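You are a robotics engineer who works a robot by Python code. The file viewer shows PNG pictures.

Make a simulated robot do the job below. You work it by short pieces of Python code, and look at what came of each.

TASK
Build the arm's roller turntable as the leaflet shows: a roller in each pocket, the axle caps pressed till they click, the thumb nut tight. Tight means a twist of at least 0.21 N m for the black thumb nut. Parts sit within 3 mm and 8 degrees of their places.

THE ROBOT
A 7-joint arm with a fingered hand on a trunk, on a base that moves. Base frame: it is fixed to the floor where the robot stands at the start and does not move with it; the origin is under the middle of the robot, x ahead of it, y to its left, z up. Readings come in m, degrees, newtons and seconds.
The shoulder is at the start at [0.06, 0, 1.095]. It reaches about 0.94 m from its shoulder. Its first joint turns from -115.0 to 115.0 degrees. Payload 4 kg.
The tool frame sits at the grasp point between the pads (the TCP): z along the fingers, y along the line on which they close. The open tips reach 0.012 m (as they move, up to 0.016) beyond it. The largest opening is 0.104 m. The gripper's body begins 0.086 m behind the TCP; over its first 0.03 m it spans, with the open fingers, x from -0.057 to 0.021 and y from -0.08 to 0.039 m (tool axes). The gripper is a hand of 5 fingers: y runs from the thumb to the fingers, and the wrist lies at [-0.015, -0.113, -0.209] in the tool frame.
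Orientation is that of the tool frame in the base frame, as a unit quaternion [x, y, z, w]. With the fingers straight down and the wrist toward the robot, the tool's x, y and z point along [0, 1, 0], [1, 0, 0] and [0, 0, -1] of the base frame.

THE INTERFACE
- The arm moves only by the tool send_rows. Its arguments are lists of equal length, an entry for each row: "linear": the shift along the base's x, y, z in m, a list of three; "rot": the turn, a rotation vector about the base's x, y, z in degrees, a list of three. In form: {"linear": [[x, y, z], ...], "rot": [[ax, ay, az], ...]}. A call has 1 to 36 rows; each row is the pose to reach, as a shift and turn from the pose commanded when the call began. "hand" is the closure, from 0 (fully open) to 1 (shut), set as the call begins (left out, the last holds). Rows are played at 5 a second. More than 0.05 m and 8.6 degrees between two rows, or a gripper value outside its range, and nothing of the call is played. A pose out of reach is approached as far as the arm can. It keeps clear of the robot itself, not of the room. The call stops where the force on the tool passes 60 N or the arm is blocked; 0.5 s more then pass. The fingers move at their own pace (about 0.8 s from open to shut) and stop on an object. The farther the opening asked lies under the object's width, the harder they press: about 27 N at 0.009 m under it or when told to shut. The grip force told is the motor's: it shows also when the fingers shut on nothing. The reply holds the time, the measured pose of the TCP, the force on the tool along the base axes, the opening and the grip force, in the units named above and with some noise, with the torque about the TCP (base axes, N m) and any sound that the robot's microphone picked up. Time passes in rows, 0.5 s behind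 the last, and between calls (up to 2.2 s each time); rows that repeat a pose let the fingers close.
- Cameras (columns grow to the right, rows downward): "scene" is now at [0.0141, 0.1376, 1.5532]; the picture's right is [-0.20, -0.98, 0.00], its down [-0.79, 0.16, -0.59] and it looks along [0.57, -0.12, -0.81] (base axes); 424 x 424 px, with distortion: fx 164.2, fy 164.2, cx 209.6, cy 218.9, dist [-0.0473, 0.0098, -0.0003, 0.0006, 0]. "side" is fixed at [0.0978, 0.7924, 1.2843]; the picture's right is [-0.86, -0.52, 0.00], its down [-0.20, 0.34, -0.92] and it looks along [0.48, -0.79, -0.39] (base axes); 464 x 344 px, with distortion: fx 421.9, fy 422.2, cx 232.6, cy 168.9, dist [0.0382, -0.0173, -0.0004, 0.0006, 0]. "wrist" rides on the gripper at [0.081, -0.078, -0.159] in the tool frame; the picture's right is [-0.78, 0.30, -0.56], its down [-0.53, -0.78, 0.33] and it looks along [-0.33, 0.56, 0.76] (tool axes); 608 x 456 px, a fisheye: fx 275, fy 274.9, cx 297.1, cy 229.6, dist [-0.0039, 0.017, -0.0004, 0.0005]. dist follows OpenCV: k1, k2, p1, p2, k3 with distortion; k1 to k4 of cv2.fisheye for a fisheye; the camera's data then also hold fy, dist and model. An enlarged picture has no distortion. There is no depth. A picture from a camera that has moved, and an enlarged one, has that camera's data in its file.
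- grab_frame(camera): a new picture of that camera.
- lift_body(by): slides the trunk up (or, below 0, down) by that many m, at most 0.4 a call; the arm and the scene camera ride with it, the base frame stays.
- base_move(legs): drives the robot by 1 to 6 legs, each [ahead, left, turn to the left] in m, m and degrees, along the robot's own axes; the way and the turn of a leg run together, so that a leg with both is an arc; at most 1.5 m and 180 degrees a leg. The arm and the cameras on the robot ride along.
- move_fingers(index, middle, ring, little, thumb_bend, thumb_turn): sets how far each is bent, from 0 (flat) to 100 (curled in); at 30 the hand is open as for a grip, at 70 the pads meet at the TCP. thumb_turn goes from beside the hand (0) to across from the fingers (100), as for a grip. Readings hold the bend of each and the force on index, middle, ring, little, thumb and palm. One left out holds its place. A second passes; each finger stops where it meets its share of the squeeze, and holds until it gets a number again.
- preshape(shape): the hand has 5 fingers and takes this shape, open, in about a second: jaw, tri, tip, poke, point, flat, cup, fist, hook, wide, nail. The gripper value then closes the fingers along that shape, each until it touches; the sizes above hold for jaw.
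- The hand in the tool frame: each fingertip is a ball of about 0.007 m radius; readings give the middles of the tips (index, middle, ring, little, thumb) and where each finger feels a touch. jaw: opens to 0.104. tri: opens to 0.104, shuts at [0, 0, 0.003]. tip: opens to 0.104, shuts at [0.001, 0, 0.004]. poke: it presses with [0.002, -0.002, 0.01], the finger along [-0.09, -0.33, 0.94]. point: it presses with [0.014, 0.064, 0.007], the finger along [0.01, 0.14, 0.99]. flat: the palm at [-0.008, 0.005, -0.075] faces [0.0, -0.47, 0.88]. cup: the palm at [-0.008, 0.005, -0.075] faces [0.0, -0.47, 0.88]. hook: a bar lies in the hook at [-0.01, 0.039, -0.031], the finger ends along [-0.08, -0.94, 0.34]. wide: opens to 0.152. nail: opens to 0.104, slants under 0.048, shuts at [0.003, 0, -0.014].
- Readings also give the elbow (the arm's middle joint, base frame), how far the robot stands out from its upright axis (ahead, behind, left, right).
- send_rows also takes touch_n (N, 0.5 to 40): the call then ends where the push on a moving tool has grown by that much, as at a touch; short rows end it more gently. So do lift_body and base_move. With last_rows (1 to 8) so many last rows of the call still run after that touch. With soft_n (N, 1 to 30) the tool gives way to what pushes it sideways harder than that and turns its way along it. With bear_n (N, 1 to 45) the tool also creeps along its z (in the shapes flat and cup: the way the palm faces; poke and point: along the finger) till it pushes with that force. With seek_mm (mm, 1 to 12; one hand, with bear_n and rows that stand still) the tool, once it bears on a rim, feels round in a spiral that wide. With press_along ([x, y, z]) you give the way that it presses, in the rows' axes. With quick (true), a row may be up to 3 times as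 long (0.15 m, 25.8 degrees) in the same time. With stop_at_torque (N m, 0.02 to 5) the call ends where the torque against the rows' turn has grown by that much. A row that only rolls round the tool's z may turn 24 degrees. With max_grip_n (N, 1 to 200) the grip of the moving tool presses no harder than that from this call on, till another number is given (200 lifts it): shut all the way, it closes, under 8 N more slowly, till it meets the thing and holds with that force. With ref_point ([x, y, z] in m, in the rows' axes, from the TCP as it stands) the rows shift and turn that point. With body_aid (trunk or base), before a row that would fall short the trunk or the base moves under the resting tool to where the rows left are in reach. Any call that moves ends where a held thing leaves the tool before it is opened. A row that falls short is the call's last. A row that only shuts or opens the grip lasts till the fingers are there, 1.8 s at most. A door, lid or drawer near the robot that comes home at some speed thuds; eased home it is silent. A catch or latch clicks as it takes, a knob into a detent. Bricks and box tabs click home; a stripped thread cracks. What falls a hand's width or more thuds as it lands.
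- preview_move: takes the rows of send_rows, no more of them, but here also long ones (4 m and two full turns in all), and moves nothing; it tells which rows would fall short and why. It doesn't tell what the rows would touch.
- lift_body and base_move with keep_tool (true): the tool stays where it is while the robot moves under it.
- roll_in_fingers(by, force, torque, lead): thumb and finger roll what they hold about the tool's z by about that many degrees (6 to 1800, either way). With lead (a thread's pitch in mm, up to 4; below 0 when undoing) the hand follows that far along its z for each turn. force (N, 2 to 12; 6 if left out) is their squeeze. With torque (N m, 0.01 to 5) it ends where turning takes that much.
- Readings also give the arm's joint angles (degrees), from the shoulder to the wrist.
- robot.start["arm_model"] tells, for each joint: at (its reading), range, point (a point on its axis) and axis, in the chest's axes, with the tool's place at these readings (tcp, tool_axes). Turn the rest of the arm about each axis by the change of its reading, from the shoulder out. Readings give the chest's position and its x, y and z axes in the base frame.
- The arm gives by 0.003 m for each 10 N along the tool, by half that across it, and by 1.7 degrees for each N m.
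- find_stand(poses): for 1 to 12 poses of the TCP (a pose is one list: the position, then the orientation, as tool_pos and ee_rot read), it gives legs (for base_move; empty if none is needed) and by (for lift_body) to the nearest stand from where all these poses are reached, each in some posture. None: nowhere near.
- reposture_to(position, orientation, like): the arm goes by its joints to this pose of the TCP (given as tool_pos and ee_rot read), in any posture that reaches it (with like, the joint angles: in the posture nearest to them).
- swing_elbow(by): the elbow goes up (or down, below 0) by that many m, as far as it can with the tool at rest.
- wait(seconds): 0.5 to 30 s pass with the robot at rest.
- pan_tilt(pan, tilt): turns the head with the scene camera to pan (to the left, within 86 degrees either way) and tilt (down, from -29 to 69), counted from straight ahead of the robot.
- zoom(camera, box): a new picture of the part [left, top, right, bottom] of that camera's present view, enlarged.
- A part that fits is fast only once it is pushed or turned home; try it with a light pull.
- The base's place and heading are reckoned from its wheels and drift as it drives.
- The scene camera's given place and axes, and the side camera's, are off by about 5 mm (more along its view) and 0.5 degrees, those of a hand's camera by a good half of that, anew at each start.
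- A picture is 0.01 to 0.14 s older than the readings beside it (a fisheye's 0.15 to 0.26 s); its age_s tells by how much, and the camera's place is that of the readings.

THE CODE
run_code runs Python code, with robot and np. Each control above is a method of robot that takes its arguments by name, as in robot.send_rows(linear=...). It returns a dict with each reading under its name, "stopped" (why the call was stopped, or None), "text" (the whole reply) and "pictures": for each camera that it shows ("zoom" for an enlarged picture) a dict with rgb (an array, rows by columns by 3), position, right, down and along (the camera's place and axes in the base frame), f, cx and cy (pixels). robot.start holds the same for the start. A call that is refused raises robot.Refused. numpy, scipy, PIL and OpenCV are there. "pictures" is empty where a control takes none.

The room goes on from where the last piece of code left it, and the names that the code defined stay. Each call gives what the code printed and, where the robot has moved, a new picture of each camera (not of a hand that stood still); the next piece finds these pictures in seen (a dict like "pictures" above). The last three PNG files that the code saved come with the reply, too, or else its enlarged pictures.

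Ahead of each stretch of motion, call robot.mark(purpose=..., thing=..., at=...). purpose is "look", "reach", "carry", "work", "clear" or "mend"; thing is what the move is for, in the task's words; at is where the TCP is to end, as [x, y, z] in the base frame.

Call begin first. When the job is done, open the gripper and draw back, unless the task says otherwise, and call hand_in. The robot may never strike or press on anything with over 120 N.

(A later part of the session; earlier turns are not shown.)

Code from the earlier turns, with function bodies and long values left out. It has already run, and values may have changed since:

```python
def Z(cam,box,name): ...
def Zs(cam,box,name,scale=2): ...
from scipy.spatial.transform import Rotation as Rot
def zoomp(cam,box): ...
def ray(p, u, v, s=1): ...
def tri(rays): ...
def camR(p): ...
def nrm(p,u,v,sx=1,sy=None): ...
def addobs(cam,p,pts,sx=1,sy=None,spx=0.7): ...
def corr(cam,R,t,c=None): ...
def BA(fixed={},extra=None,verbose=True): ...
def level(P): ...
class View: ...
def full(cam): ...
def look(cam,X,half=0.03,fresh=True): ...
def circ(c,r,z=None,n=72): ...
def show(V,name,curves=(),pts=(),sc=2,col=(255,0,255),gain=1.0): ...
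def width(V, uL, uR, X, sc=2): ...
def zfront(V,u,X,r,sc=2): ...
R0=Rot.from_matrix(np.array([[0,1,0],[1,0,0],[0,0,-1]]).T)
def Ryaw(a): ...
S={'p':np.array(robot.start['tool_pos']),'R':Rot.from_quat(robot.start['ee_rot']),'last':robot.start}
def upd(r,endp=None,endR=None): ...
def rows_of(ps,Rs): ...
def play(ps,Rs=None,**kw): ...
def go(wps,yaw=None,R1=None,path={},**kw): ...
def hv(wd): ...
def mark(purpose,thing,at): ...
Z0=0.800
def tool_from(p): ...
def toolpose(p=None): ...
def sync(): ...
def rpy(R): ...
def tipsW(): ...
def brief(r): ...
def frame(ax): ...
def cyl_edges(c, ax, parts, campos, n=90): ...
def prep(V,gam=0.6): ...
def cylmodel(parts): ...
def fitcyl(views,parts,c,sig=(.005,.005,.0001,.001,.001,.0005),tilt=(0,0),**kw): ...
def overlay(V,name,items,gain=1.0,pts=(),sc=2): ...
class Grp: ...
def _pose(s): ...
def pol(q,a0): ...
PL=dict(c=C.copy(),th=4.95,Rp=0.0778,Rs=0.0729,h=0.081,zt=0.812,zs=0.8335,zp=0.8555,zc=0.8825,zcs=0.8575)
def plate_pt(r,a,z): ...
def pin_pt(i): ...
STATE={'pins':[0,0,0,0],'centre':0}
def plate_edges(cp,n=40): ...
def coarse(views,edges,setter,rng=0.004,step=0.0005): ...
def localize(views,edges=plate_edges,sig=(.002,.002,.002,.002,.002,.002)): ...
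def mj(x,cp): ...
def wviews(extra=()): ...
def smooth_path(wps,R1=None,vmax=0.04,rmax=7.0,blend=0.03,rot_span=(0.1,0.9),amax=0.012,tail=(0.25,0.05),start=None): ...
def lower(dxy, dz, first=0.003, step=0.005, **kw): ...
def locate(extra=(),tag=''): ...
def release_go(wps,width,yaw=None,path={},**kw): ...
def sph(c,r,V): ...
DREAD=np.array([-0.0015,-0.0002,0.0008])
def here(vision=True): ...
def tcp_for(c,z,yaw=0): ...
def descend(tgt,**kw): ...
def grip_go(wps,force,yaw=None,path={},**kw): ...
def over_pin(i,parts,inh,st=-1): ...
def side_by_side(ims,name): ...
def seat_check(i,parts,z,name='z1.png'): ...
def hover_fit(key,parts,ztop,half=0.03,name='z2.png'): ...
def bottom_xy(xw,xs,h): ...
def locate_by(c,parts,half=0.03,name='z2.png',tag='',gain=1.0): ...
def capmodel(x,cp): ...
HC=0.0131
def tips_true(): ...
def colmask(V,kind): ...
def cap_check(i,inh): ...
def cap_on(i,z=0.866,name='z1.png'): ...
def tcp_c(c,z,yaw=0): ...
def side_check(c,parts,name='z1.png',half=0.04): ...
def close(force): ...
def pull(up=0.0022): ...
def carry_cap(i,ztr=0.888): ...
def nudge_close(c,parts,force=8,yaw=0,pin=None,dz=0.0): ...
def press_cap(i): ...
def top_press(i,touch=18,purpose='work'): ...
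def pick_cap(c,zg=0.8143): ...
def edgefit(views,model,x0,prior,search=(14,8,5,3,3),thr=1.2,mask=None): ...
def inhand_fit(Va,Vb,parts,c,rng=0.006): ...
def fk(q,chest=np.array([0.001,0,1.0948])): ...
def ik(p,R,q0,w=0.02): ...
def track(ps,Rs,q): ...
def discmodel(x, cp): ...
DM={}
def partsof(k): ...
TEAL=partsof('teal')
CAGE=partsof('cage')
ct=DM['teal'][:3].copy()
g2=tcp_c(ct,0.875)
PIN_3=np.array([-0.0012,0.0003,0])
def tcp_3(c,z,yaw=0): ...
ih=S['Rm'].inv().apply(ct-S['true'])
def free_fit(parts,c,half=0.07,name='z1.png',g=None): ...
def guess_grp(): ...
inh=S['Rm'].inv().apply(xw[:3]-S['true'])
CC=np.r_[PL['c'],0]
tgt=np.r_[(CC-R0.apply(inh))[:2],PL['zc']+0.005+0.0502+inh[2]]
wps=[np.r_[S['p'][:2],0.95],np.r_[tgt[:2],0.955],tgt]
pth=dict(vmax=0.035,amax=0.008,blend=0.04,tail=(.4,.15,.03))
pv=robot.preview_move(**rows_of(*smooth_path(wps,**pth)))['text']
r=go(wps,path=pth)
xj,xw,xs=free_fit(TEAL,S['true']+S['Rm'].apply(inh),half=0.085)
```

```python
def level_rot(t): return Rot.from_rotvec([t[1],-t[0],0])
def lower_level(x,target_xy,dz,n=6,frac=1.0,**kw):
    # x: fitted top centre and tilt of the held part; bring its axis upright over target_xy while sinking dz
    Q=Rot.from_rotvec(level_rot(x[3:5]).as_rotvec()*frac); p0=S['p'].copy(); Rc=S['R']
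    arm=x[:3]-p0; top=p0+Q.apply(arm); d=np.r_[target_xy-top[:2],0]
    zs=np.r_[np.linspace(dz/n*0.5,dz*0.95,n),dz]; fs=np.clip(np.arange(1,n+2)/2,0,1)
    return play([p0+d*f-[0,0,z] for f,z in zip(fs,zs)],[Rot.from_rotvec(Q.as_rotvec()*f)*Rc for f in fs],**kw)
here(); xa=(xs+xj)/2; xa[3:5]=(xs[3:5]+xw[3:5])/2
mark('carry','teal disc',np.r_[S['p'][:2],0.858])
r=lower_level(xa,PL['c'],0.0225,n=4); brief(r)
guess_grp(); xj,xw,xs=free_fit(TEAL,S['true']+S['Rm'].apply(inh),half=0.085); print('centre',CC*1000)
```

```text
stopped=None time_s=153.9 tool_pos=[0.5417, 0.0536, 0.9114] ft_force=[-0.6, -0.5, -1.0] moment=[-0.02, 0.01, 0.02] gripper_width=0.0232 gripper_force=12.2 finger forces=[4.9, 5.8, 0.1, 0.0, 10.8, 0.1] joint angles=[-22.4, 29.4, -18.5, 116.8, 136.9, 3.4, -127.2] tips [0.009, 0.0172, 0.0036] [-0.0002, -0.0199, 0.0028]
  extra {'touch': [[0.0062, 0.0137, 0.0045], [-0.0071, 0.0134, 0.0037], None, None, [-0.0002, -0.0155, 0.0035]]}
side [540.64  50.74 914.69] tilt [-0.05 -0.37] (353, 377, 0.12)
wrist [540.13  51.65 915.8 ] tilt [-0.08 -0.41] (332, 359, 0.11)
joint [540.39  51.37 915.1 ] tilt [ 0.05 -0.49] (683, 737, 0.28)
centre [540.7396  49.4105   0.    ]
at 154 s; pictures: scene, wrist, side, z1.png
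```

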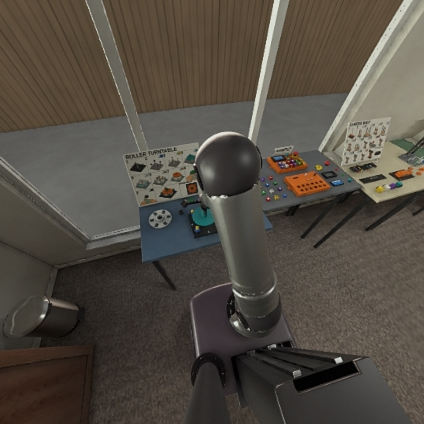

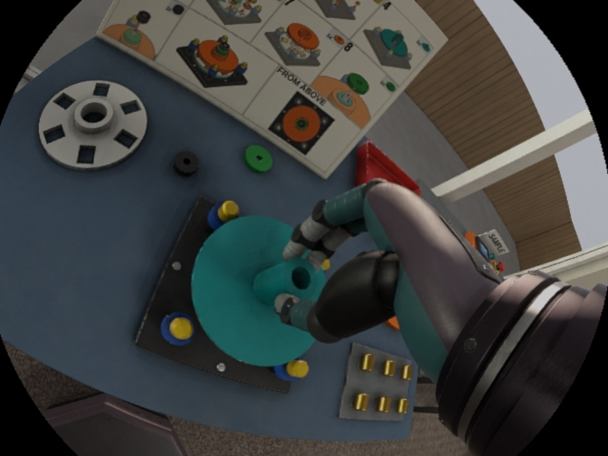

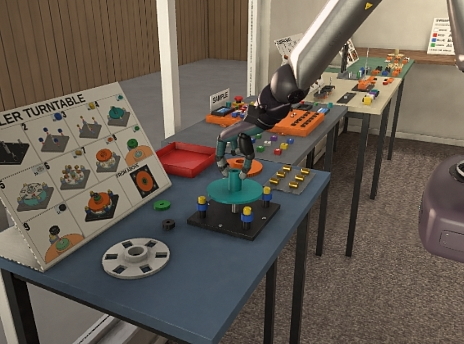

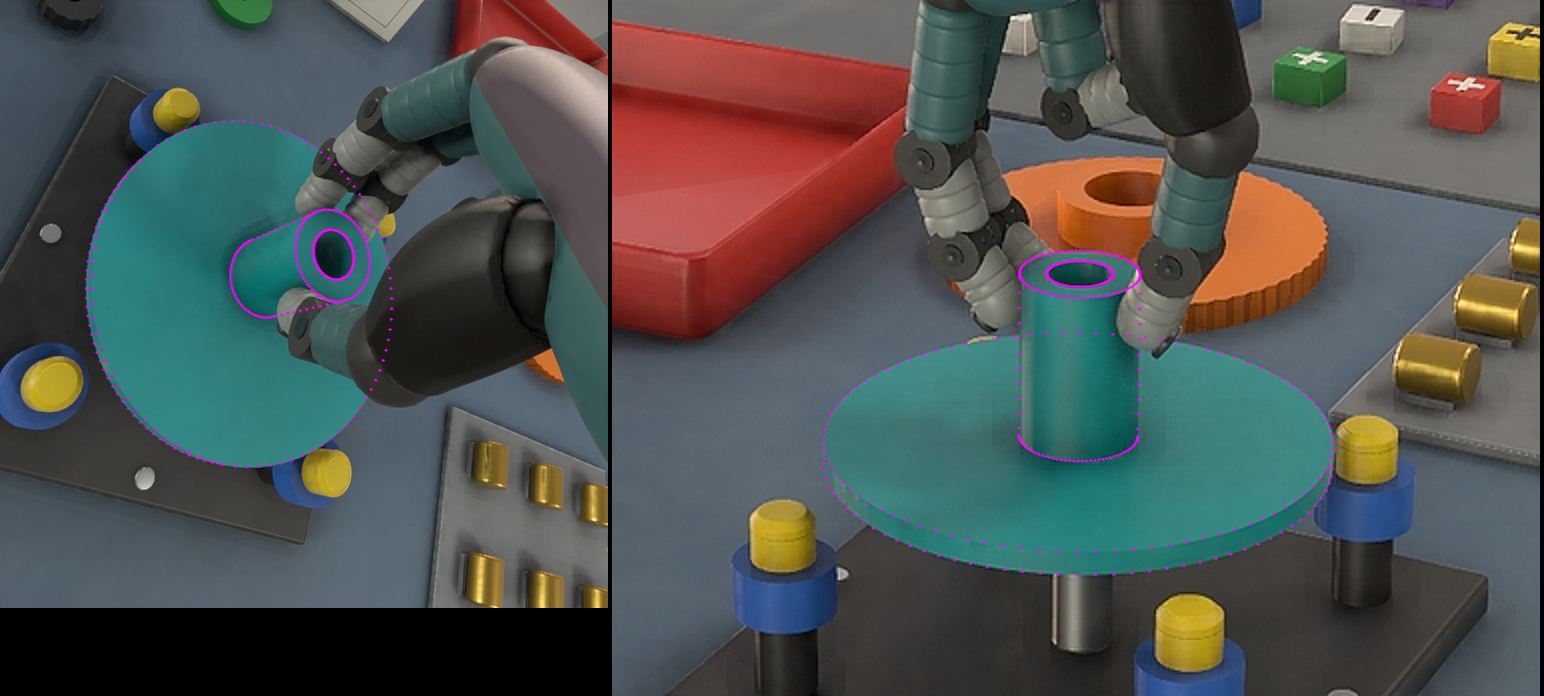

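```python
here(); xa=xs.copy(); p0=S['p'].copy(); Q=level_rot(xa[3:5]); d=np.r_[PL['c']-xa[:2],0]*0.85
dz=xa[2]-0.8622+0.0005; zs=np.r_[0.001,0.003,np.linspace(0.006,dz,11)]
mark('carry','teal disc',p0+d-[0,0,dz])
r=play([p0+d-[0,0,z] for z in zs],[Q*S['R']]*len(zs),touch_n=5); brief(r)
guess_grp(); xj,xw,xs=free_fit(TEAL,S['true']+S['Rm'].apply(inh),half=0.085)
```

```text
stopped=None time_s=157.0 tool_pos=[0.542, 0.0521, 0.8588] ft_force=[2.3, -0.2, 0.1] moment=[0.02, -0.04, 0.01] gripper_width=0.0233 gripper_force=11.9 finger forces=[5.8, 7.2, 0.1, 0.0, 10.8, 0.0] joint angles=[-30.3, 40.1, -27.9, 116.7, 144.7, 13.1, -129.1] tips [0.0096, 0.0169, 0.0025] [-0.0006, -0.02, 0.003]
  extra {'touch': [[0.0057, 0.0132, 0.0022], [-0.0074, 0.0129, 0.0045], None, None, [-0.001, -0.0148, 0.003]]}
side [540.51  48.91 862.48] tilt [-0.46  0.2 ] (326, 371, 0.2)
wrist [540.43  49.82 863.37] tilt [-0.9   0.42] (315, 356, 0.19)
joint [540.53  49.59 862.94] tilt [-0.78  0.3 ] (612, 726, 0.47)
at 157 s; pictures: scene, wrist, side, z1.png
```

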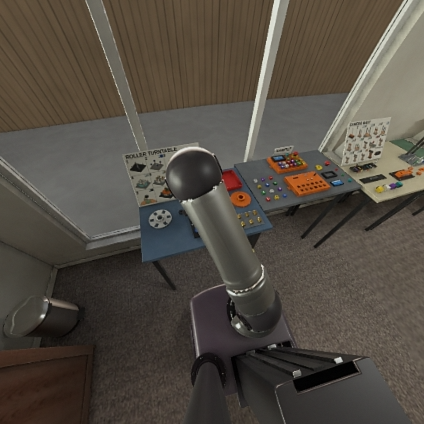

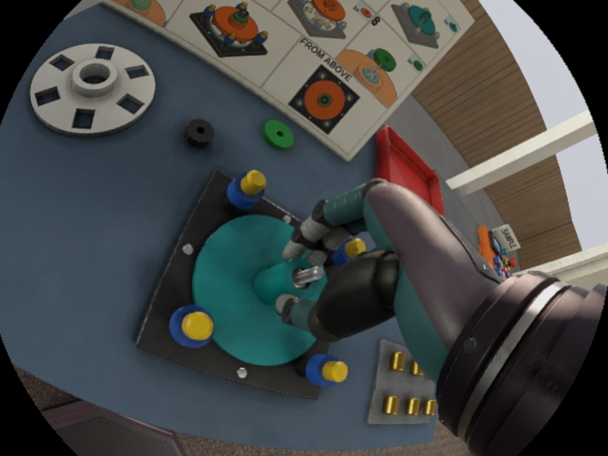

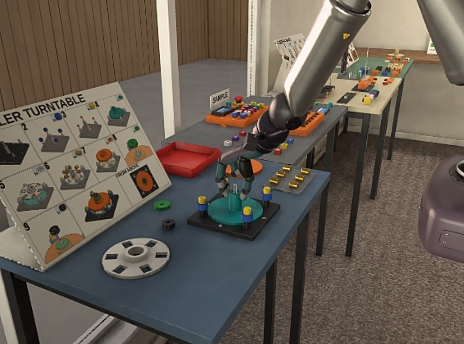

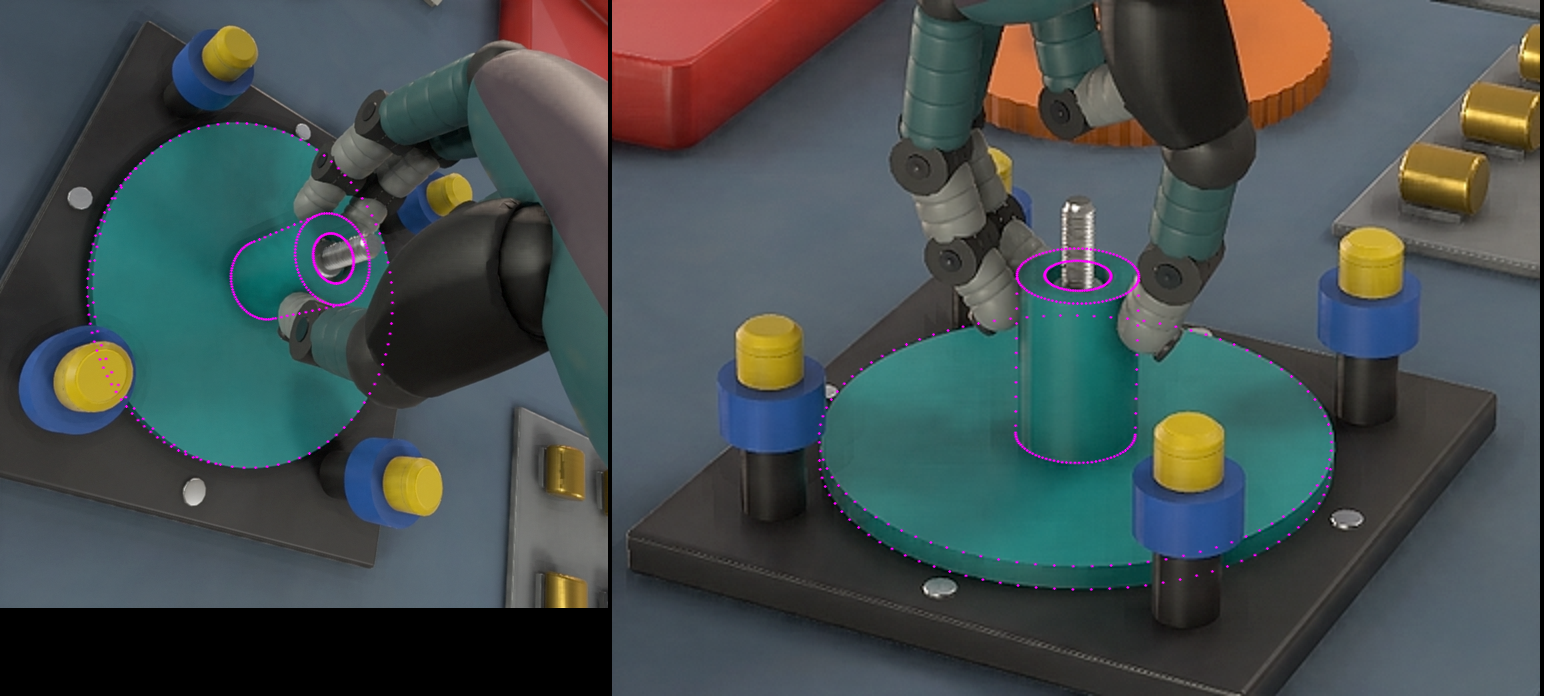

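```python
STATE['centre']=1
cc_=DM['cage'][:3].copy()
here(False); g2=tcp_3(cc_,0.838); mark('reach','roller cage',g2-[0,0,.019])
wps=[np.r_[S['p'][:2],0.925],np.r_[g2[:2],0.905],g2]; pth=dict(vmax=0.04,amax=0.012,blend=0.025,tail=(.3,.1,.02))
pv=robot.preview_move(**rows_of(*smooth_path(wps,R0,**pth)))['text']; assert pv.startswith('every'),pv
r=release_go(wps,0.054,yaw=0,path=pth); brief(r); print(r['fingertips'])
q=locate_by(cc_,CAGE,half=0.07,tag='cage'); print(rpy(S['Rm']))
side_check(cc_,CAGE,half=0.06)
Vb=look('side',CC+[0,0,.83],0.07); xs,qs=fitcyl([Vb],TEAL,np.r_[PL['c'],.8622],sig=(.003,.003,.003,.05,.05,.000001)); print('teal',xs*1000,qs); TEALPOS=xs.copy()
```

```text
stopped=None time_s=161.2 tool_pos=[0.6184, 0.2967, 0.8369] ft_force=[-0.5, 0.3, 0.2] moment=[-0.01, 0.08, -0.03] gripper_width=0.0543 gripper_force=0.0 finger forces=[0.0, 0.0, 0.0, 0.1, 0.0, 0.1] joint angles=[-39.7, 54.7, -11.3, 82.7, 135.9, -16.5, -104.4] tips [0.0087, 0.0338, 0.0035] [0.0005, -0.0353, 0.003]
[[0.0087, 0.0338, 0.0035], [-0.0085, 0.0338, 0.0043], [-0.0253, -0.0064, -0.055], [-0.0372, -0.008, -0.0626], [0.0005, -0.0353, 0.003]]
cage true [616.5766 294.5795 837.961 ] true-read [-1.82 -2.12  1.06] (349, 364, 0.12)
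[-0.09 -0.01 -0.28]
teal [540.6422  48.7291 861.7361  -0.2676   0.0448   0.    ] (345, 375, 0.15)
at 161 s; pictures: scene, wrist, side, z2.png, z1.png
```

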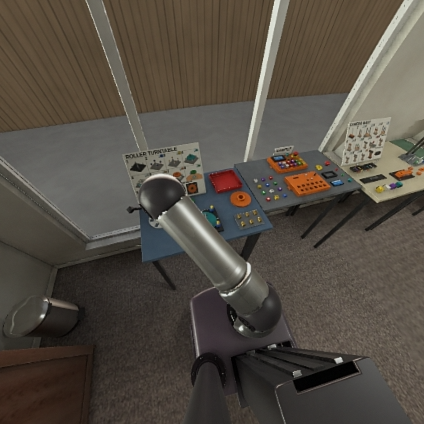

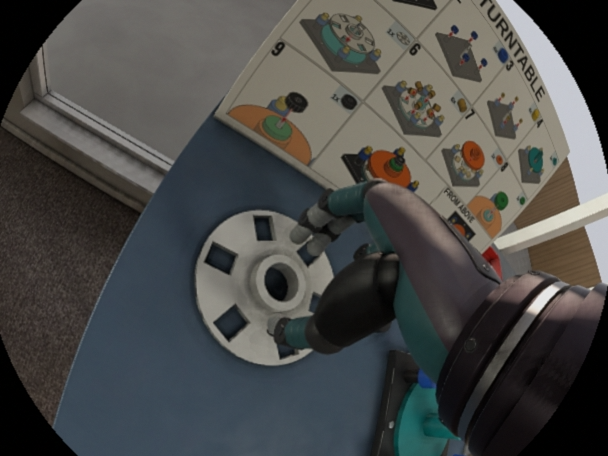

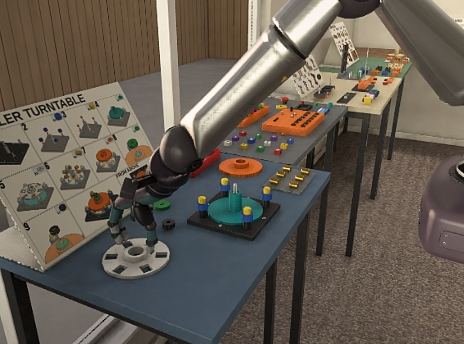

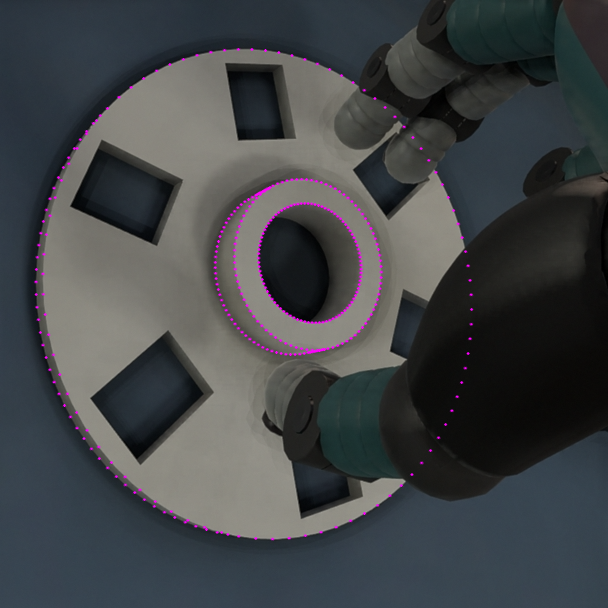

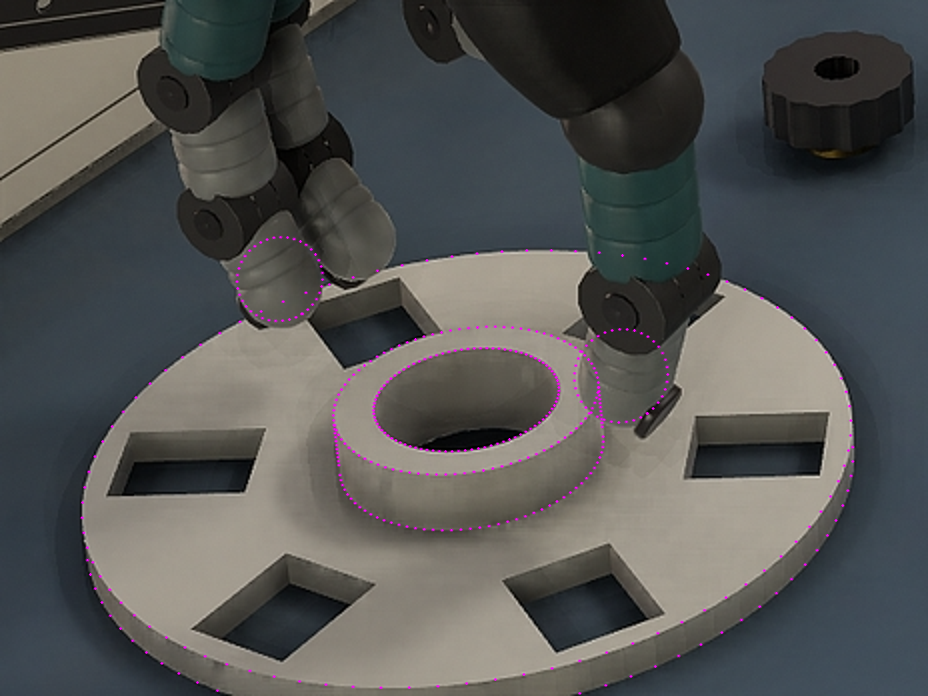

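```python
def rect_edges(c,ang,a,b,n=12):
    u=np.array([np.cos(ang),np.sin(ang),0]); v=np.array([-u[1],u[0],0]); s=np.linspace(-.85,.85,n)[:,None]
    X=np.vstack([c+a*u+s*b*v,c-a*u+s*b*v,c+b*v+s*a*u,c-b*v+s*a*u]); T=np.vstack([np.tile(v,(2*n,1)),np.tile(u,(2*n,1))]); return X,T
def pockets_model(x,cp): # cx,cy,z,theta,R,a,b
    Xs=[];Ts=[]
    for k in range(6):
        an=x[3]+k*np.pi/3; X,T=rect_edges(np.array([x[0]+x[4]*np.cos(an),x[1]+x[4]*np.sin(an),x[2]]),an,x[5],x[6]); Xs.append(X);Ts.append(T)
    return np.vstack(Xs),np.vstack(Ts)
Va=look('wrist',cc_-[0,0,.01],0.07,fresh=False); Va.grp=S['g']; Vb=look('side',cc_-[0,0,.01],0.06)
PK,q=edgefit([Va,Vb],pockets_model,[cc_[0],cc_[1],0.8065,np.radians(35),0.048,0.011,0.009],[.001,.001,.0005,.03,.001,.001,.001]); print(PK*1000,np.degrees(PK[3]),q)
PIN_3=np.array([-0.0013,-0.0002,0])
here(); tgt=tcp_3(cc_,0.8168); mark('reach','roller cage',tgt+[0,0,.002]); p0=S['p'].copy()
r=play([np.r_[tgt[:2],z] for z in (0.833,0.828,0.824,0.8215,0.820,0.819,0.818,0.817,0.816)],touch_n=2.5); brief(r)
q=locate_by(cc_,CAGE,half=0.07,tag='cage'); ih=S['Rm'].inv().apply(cc_-S['true']); print('in hand',ih*1000)
side_check(cc_,CAGE,half=0.04)
```

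```text
[617.6164 293.9992 806.2998 604.1945  47.8039  11.3806   9.294 ] 34.617793203338934 (494, 530, 0.13)
stopped=stopped in row 9: the force on the tool changed by as much as was asked; the commanded pose now lies on the row's line, as far along as the tool got time_s=163.6 tool_pos=[0.6182, 0.2969, 0.8191] ft_force=[0.6, 0.2, 1.4] moment=[0.02, -0.09, 0.01] gripper_width=0.0534 gripper_force=0.0 finger forces=[0.1, 1.8, 0.1, 0.0, 0.1, 0.2] joint angles=[-41.0, 57.4, -13.2, 81.8, 136.2, -14.7, -102.9] tips [0.0087, 0.0338, 0.0035] [0.0, -0.0353, 0.0038]
  extra {'touch': [None, [-0.012, 0.0327, 0.0117], None, None, None], 'stopped in row 9': "the force on the tool changed by as much as was asked; the commanded pose now lies on the row's line, as far along as the tool got"}
cage true [617.4024 295.8734 819.0707] true-read [-0.8  -1.03 -0.03] (348, 363, 0.11)
in hand [-1.7431  0.1233  1.601 ]
at 164 s; pictures: scene, wrist, side, z2.png, z1.png
```

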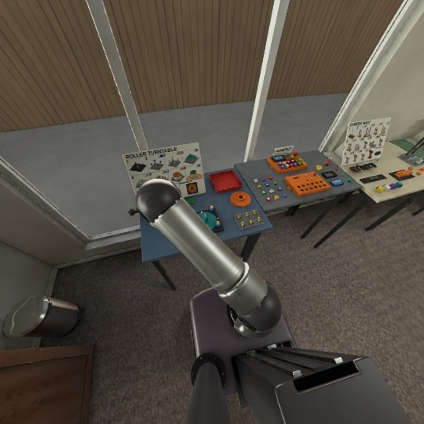

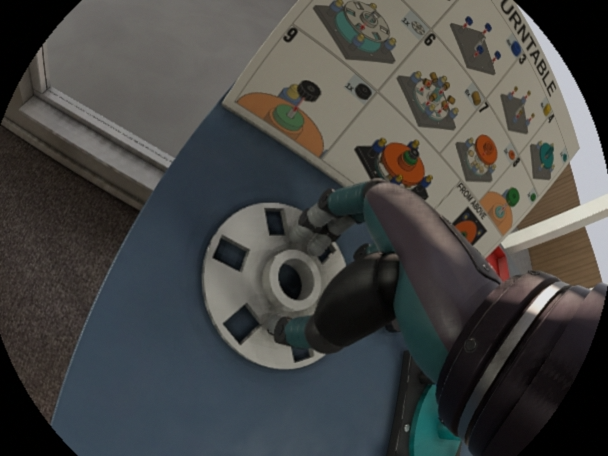

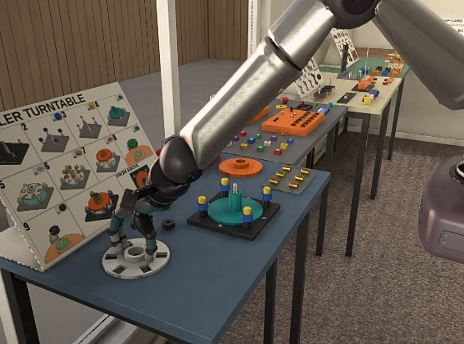

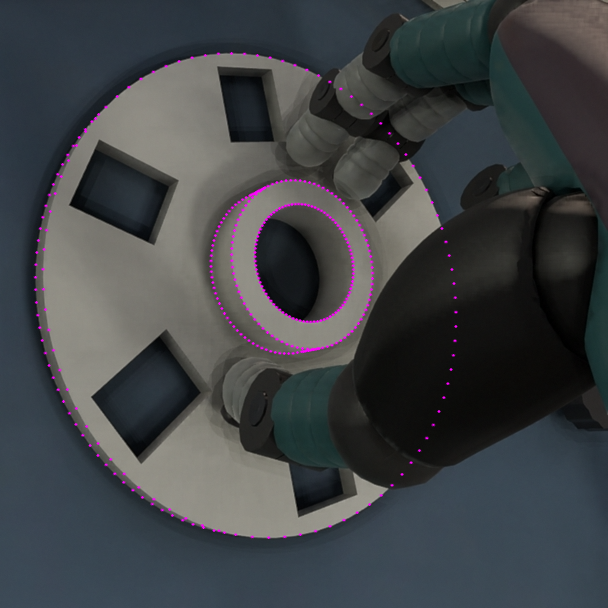

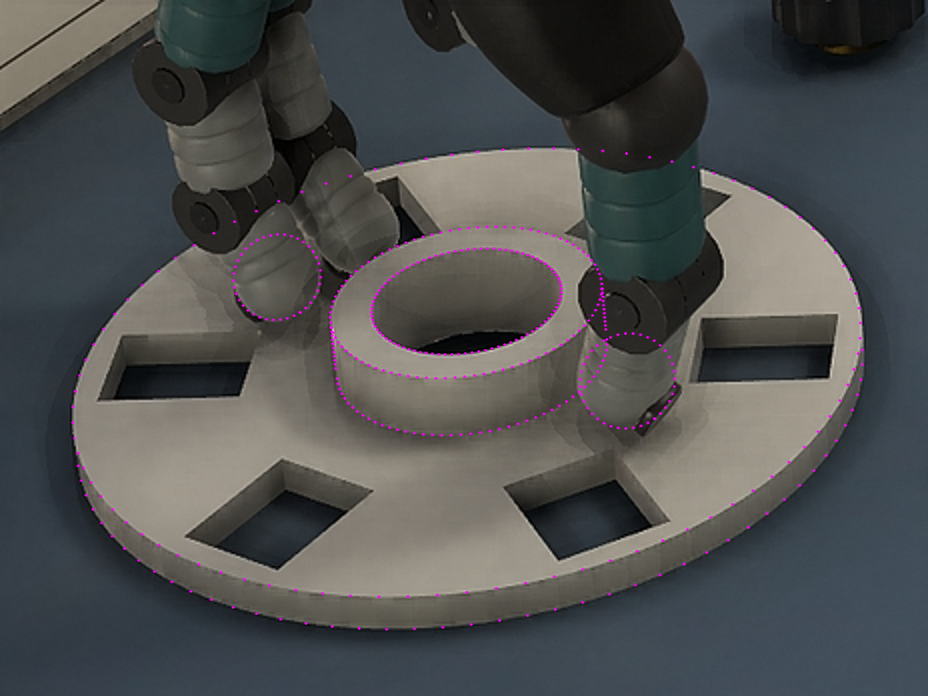

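```python
here(); r=close(12); print(r['fingertips'])
assert min(r['finger forces'][0],r['finger forces'][4])>1.5
p0=S['p'].copy(); mark('carry','roller cage',np.r_[PL['c'],0.837])
r=play([p0+[0,0,z] for z in (.0015,.004,.009,.014,.015)]); brief(r); print(r['fingertips'])
guess_grp(); xj,xw,xs=free_fit(CAGE,S['true']+S['Rm'].apply([-.0015,0,.002]),half=0.075); inh=S['Rm'].inv().apply(xw[:3]-S['true']); print(inh*1000)
```

```text
stopped=None time_s=164.9 tool_pos=[0.6177, 0.2967, 0.8186] ft_force=[-0.9, 0.1, 1.3] moment=[-0.01, 0.13, -0.01] gripper_width=0.0385 gripper_force=12.2 finger forces=[5.4, 5.2, 0.0, 0.0, 12.4, 0.0] joint angles=[-40.9, 57.4, -13.1, 81.9, 136.2, -14.8, -103.0] tips [0.0086, 0.0248, 0.0041] [0.0003, -0.0275, 0.003]
  extra {'mean force': [-0.03, -0.08, 1.59], 'touch': [[0.008, 0.0205, 0.0041], [-0.0072, 0.0211, 0.0036], None, None, [0.0002, -0.0225, 0.0045]]}
[[0.0086, 0.0248, 0.0041], [-0.0092, 0.0255, 0.0038], [-0.0254, -0.0073, -0.0585], [-0.0359, -0.0074, -0.065], [0.0003, -0.0275, 0.003]]
stopped=None time_s=166.2 tool_pos=[0.6183, 0.2963, 0.8316] ft_force=[0.0, 0.4, -2.1] moment=[0.0, 0.01, 0.0] gripper_width=0.0376 gripper_force=12.1 finger forces=[5.5, 5.9, 0.0, 0.0, 11.4, 0.1] joint angles=[-39.9, 55.4, -11.6, 82.4, 135.9, -16.2, -104.1] tips [0.0086, 0.0248, 0.0041] [0.0003, -0.0275, 0.003]
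  extra {'touch': [[0.0067, 0.0201, 0.0044], [-0.0074, 0.0211, 0.0033], None, None, [-0.0006, -0.0219, 0.0033]]}
[[0.0086, 0.0248, 0.0041], [-0.0089, 0.0244, 0.0039], [-0.0253, -0.0046, -0.0641], [-0.036, -0.0048, -0.0712], [0.0003, -0.0275, 0.003]]
side [616.68 293.95 831.85] tilt [ 0.07 -0.36] (327, 366, 0.13)
wrist [616.93 294.72 830.98] tilt [ 0.07 -0.41] (323, 355, 0.11)
joint [616.67 294.83 831.64] tilt [ 0.34 -1.14] (459, 716, 0.71)
[-1.3741  0.1347  1.4256]
at 166 s; pictures: scene, wrist, side, z1.png
```

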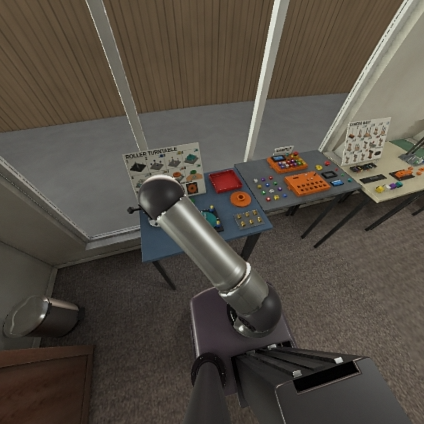

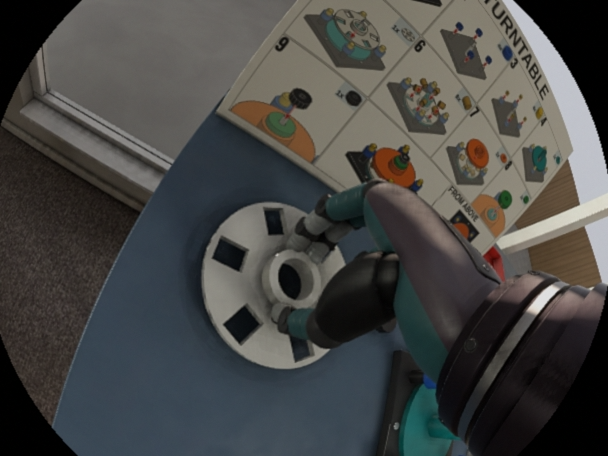

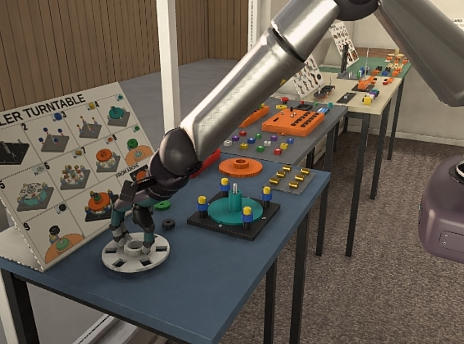

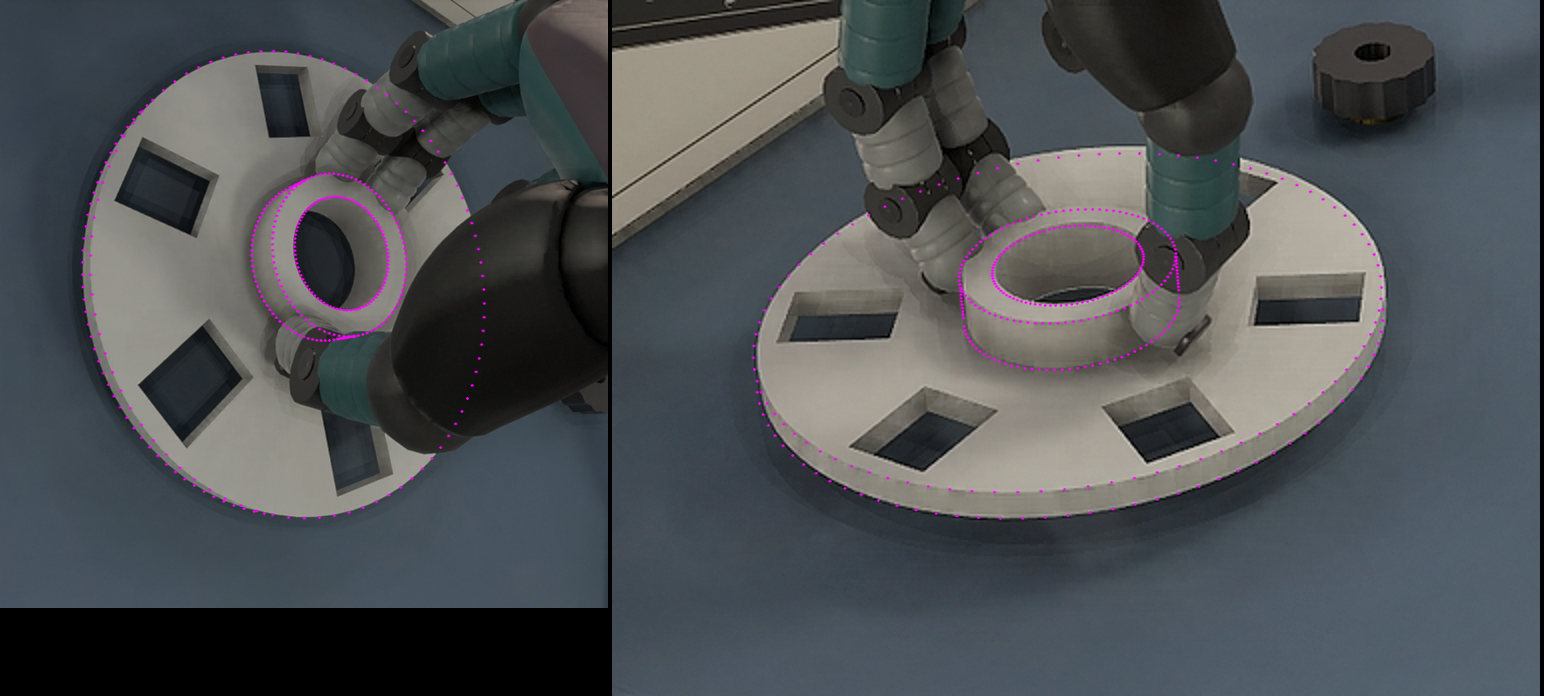

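```python
S['p']=xs[:3]-S['Rm'].apply(inh)
tgt=np.r_[(CC-R0.apply(inh))[:2],0.862+0.0045+0.017+inh[2]]
wps=[np.r_[S['p'][:2],0.925],np.r_[tgt[:2],0.927],tgt]; pth=dict(vmax=0.035,amax=0.009,blend=0.028,tail=(.4,.15,.03))
pv=robot.preview_move(**rows_of(*smooth_path(wps,**pth)))['text']; assert pv.startswith('every'),pv
r=go(wps,path=pth); brief(r)
def plate_edges(cp,n=40):
    Xs=[];Ts=[]
    def add(c,parts,n=n):
        X,T=cyl_edges(c,[0,0,1],parts,cp,n); Xs.append(X);Ts.append(T)
    for i in range(4):
        add(plate_pt(PL['Rs'],90*i,0),[('far',PL['rsc'],PL['zsc']-.0003,0),('low',PL['rsc'],PL['zsc']-.0003,0)])
        c=plate_pt(PL['Rp'],45+90*i,0)
        add(c,[('top',.00797,.8615-.0021,0),('low',.00797,.8615-HC,0),('side',.00797,.850,.858)])
        add(c,[('low',.01295,PL['zs']+.014,0)],20)
    if STATE['centre']==1: add(plate_pt(0,0,0),[('top',.0028,PL['zc'],0)])
    return np.vstack(Xs),np.vstack(Ts)
g=locate(tag='cage'); xj,xw,xs=free_fit(CAGE,S['true']+S['Rm'].apply(inh),half=0.08); print('centre',CC*1000,TEALPOS*1000,'in hand',S['Rm'].inv().apply(xw[:3]-S['true'])*1000)
HUB=[('top',.0149,0,0),('top',.0081,0,0)]
Va=look('wrist',np.r_[PL['c'],0.872],0.03,fresh=False); Va.grp=g; show(Va,'z2.png',curves=[cylmodel(CAGE)(xw,Va.pose()[1])[0],cylmodel(HUB)(np.r_[PL['c'],.862,0,0,0],Va.pose()[1])[0]],gain=1.3);
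```

```text
stopped=None time_s=170.1 tool_pos=[0.541, 0.0528, 0.8838] ft_force=[0.1, 0.3, 0.1] moment=[0.02, 0.0, 0.01] gripper_width=0.0373 gripper_force=11.7 finger forces=[5.6, 5.7, 0.1, 0.1, 11.1, 0.1] joint angles=[-22.8, 34.0, -20.4, 116.4, 136.6, 8.1, -125.4] tips [0.0086, 0.0248, 0.0041] [0.0003, -0.0275, 0.003]
  extra {'touch': [[0.0069, 0.0199, 0.0046], [-0.0078, 0.0205, 0.0043], None, None, [-0.0014, -0.0214, 0.0032]]}
loc d [-1.77 -1.58 -0.18] [ 0.02 -0.01 -0.02] (163, 288, 0.79)
cage true [540.7628  51.4491 884.5475] true-read [-0.24 -1.35  0.75] rpy [-0.15 -0.   -0.17]
side [540.72  50.4  883.4 ] tilt [ 0.09 -0.36] (347, 381, 0.11)
wrist [540.92  50.07 883.14] tilt [ 0.28 -0.46] (320, 353, 0.12)
joint [540.9   50.09 883.2 ] tilt [ 0.15 -0.37] (670, 735, 0.13)
centre [540.7396  49.4105   0.    ] [540.6422  48.7291 861.7361  -0.2676   0.0448   0.    ] in hand [-1.37    0.1652  1.4116]
at 170 s; pictures: scene, wrist, side, z1.png, z2.png
```

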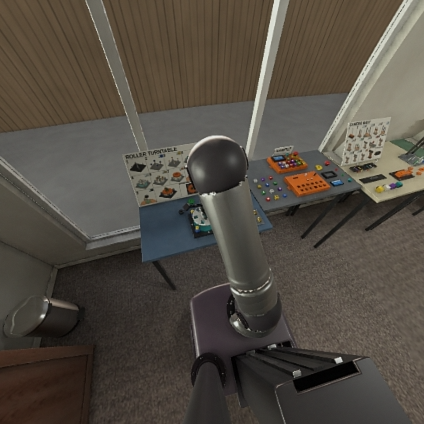

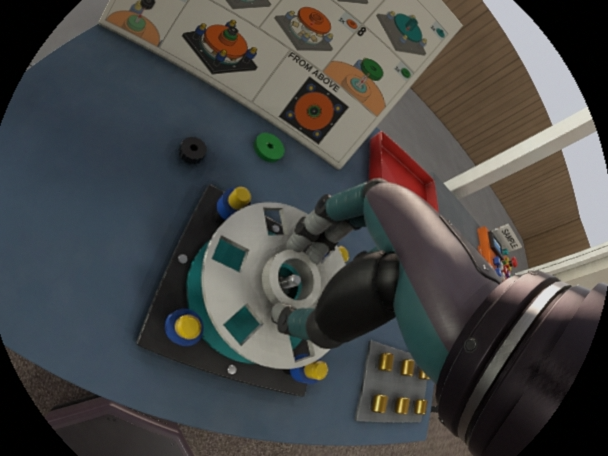

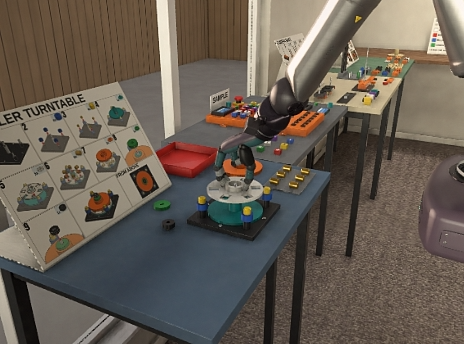

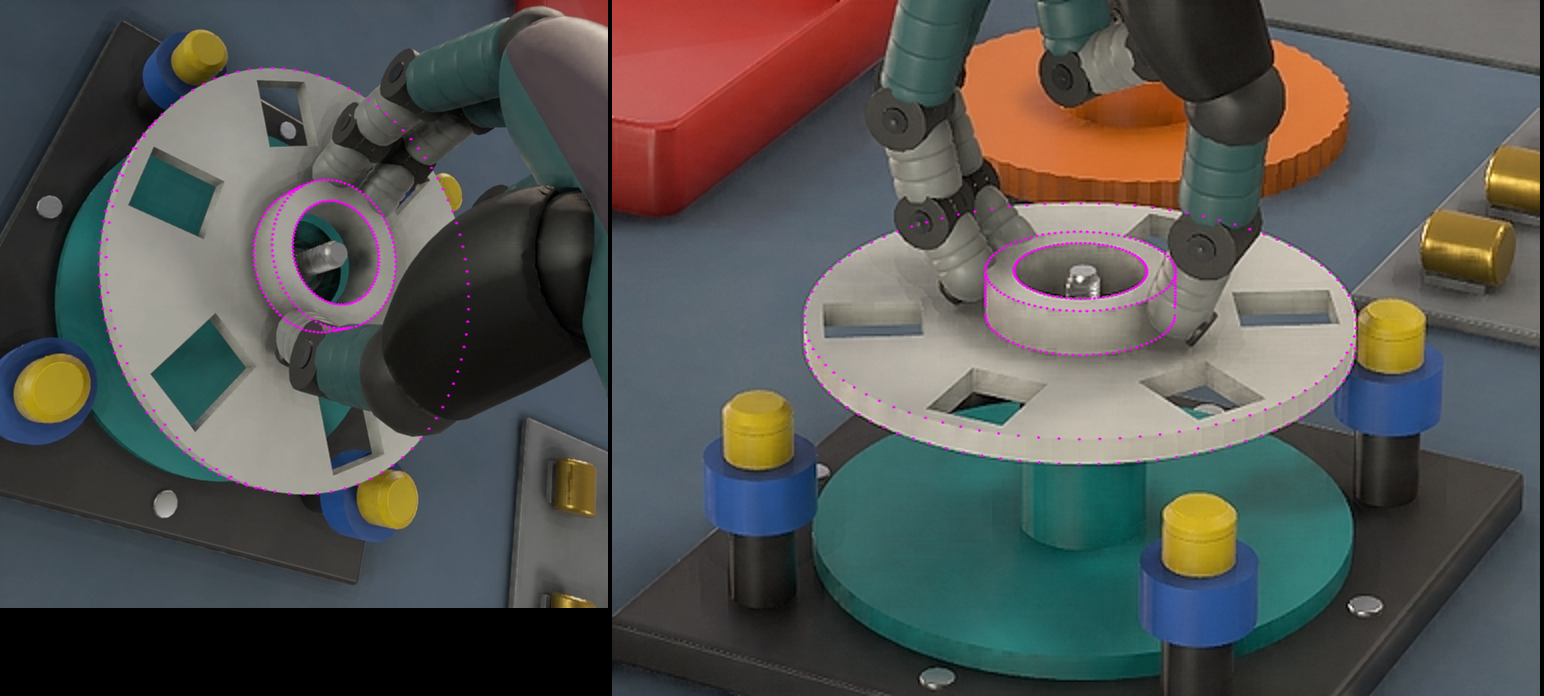

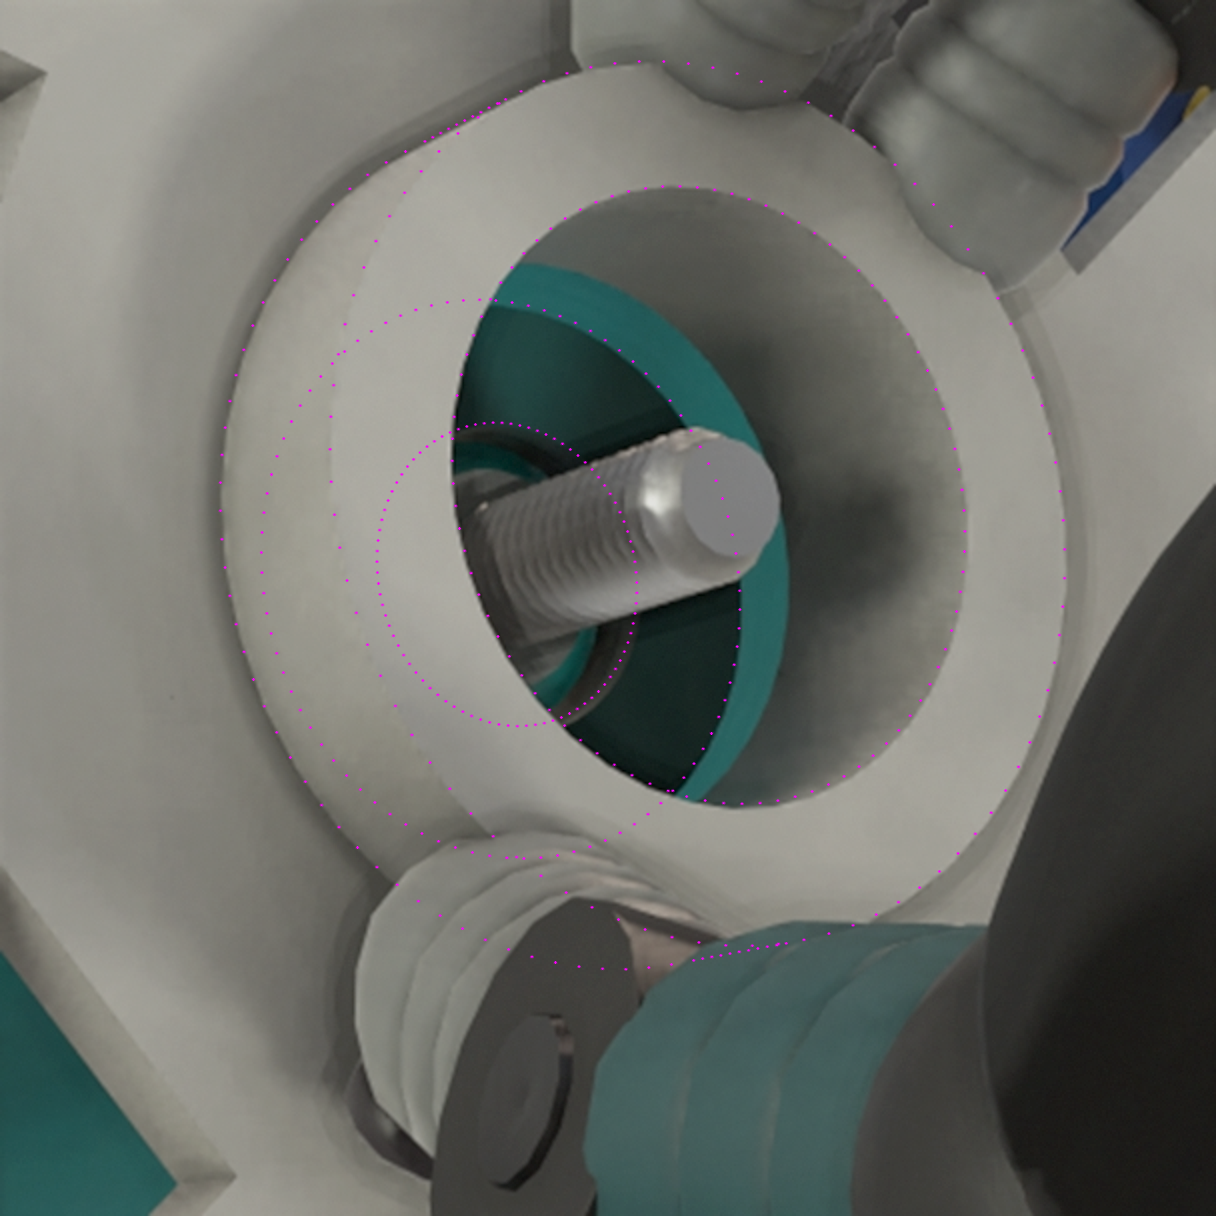

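```python
here(); xa=xj.copy(); p0=S['p'].copy(); Q=level_rot(xa[3:5]); d=np.array([-0.0002,-0.0011,0])
dz=xa[2]-0.835+0.0003; zs=np.r_[0.0012,0.0028,0.0045,0.0062,0.009,np.linspace(0.013,dz,9)]
mark('carry','roller cage',p0+d-[0,0,dz])
r=play([p0+d-[0,0,z] for z in zs],[Q*S['R']]*len(zs),touch_n=4); brief(r)
g=locate(tag='cage'); xj,xw,xs=free_fit(CAGE,S['true']+S['Rm'].apply(inh),half=0.08)
```

```text
stopped=stopped in row 6: the force on the tool changed by as much as was asked; the commanded pose now lies on the row's line, as far along as the tool got time_s=171.8 tool_pos=[0.5432, 0.0501, 0.8798] ft_force=[-0.2, 0.5, -0.4] moment=[0.02, -0.02, 0.0] gripper_width=0.0373 gripper_force=11.8 finger forces=[5.7, 5.6, 0.0, 0.0, 11.3, 0.0] joint angles=[-23.2, 34.9, -21.1, 116.4, 136.5, 8.9, -125.1] tips [0.0086, 0.0248, 0.0041] [0.0003, -0.0275, 0.003]
  extra {'touch': [[0.0069, 0.0196, 0.0042], [-0.0072, 0.0209, 0.0037], None, None, [0.0001, -0.0224, 0.0026]], 'stopped in row 6': "the force on the tool changed by as much as was asked; the commanded pose now lies on the row's line, as far along as the tool got"}
loc d [-1.18 -1.89 -0.33] [ 0.02  0.15 -0.15] (186, 290, 0.78)
cage true [541.9567  49.5718 879.5851] true-read [-1.24 -0.53 -0.21] rpy [-0.11  0.26 -0.3 ]
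side [541.11  48.9  878.9 ] tilt [ 0.4  -0.35] (349, 374, 0.1)
wrist [542.06  48.32 878.32] tilt [ 0.71 -0.67] (321, 356, 0.12)
joint [541.94  48.29 878.39] tilt [ 0.37 -0.47] (636, 731, 0.35)
at 172 s; pictures: scene, wrist, side, z1.png
```

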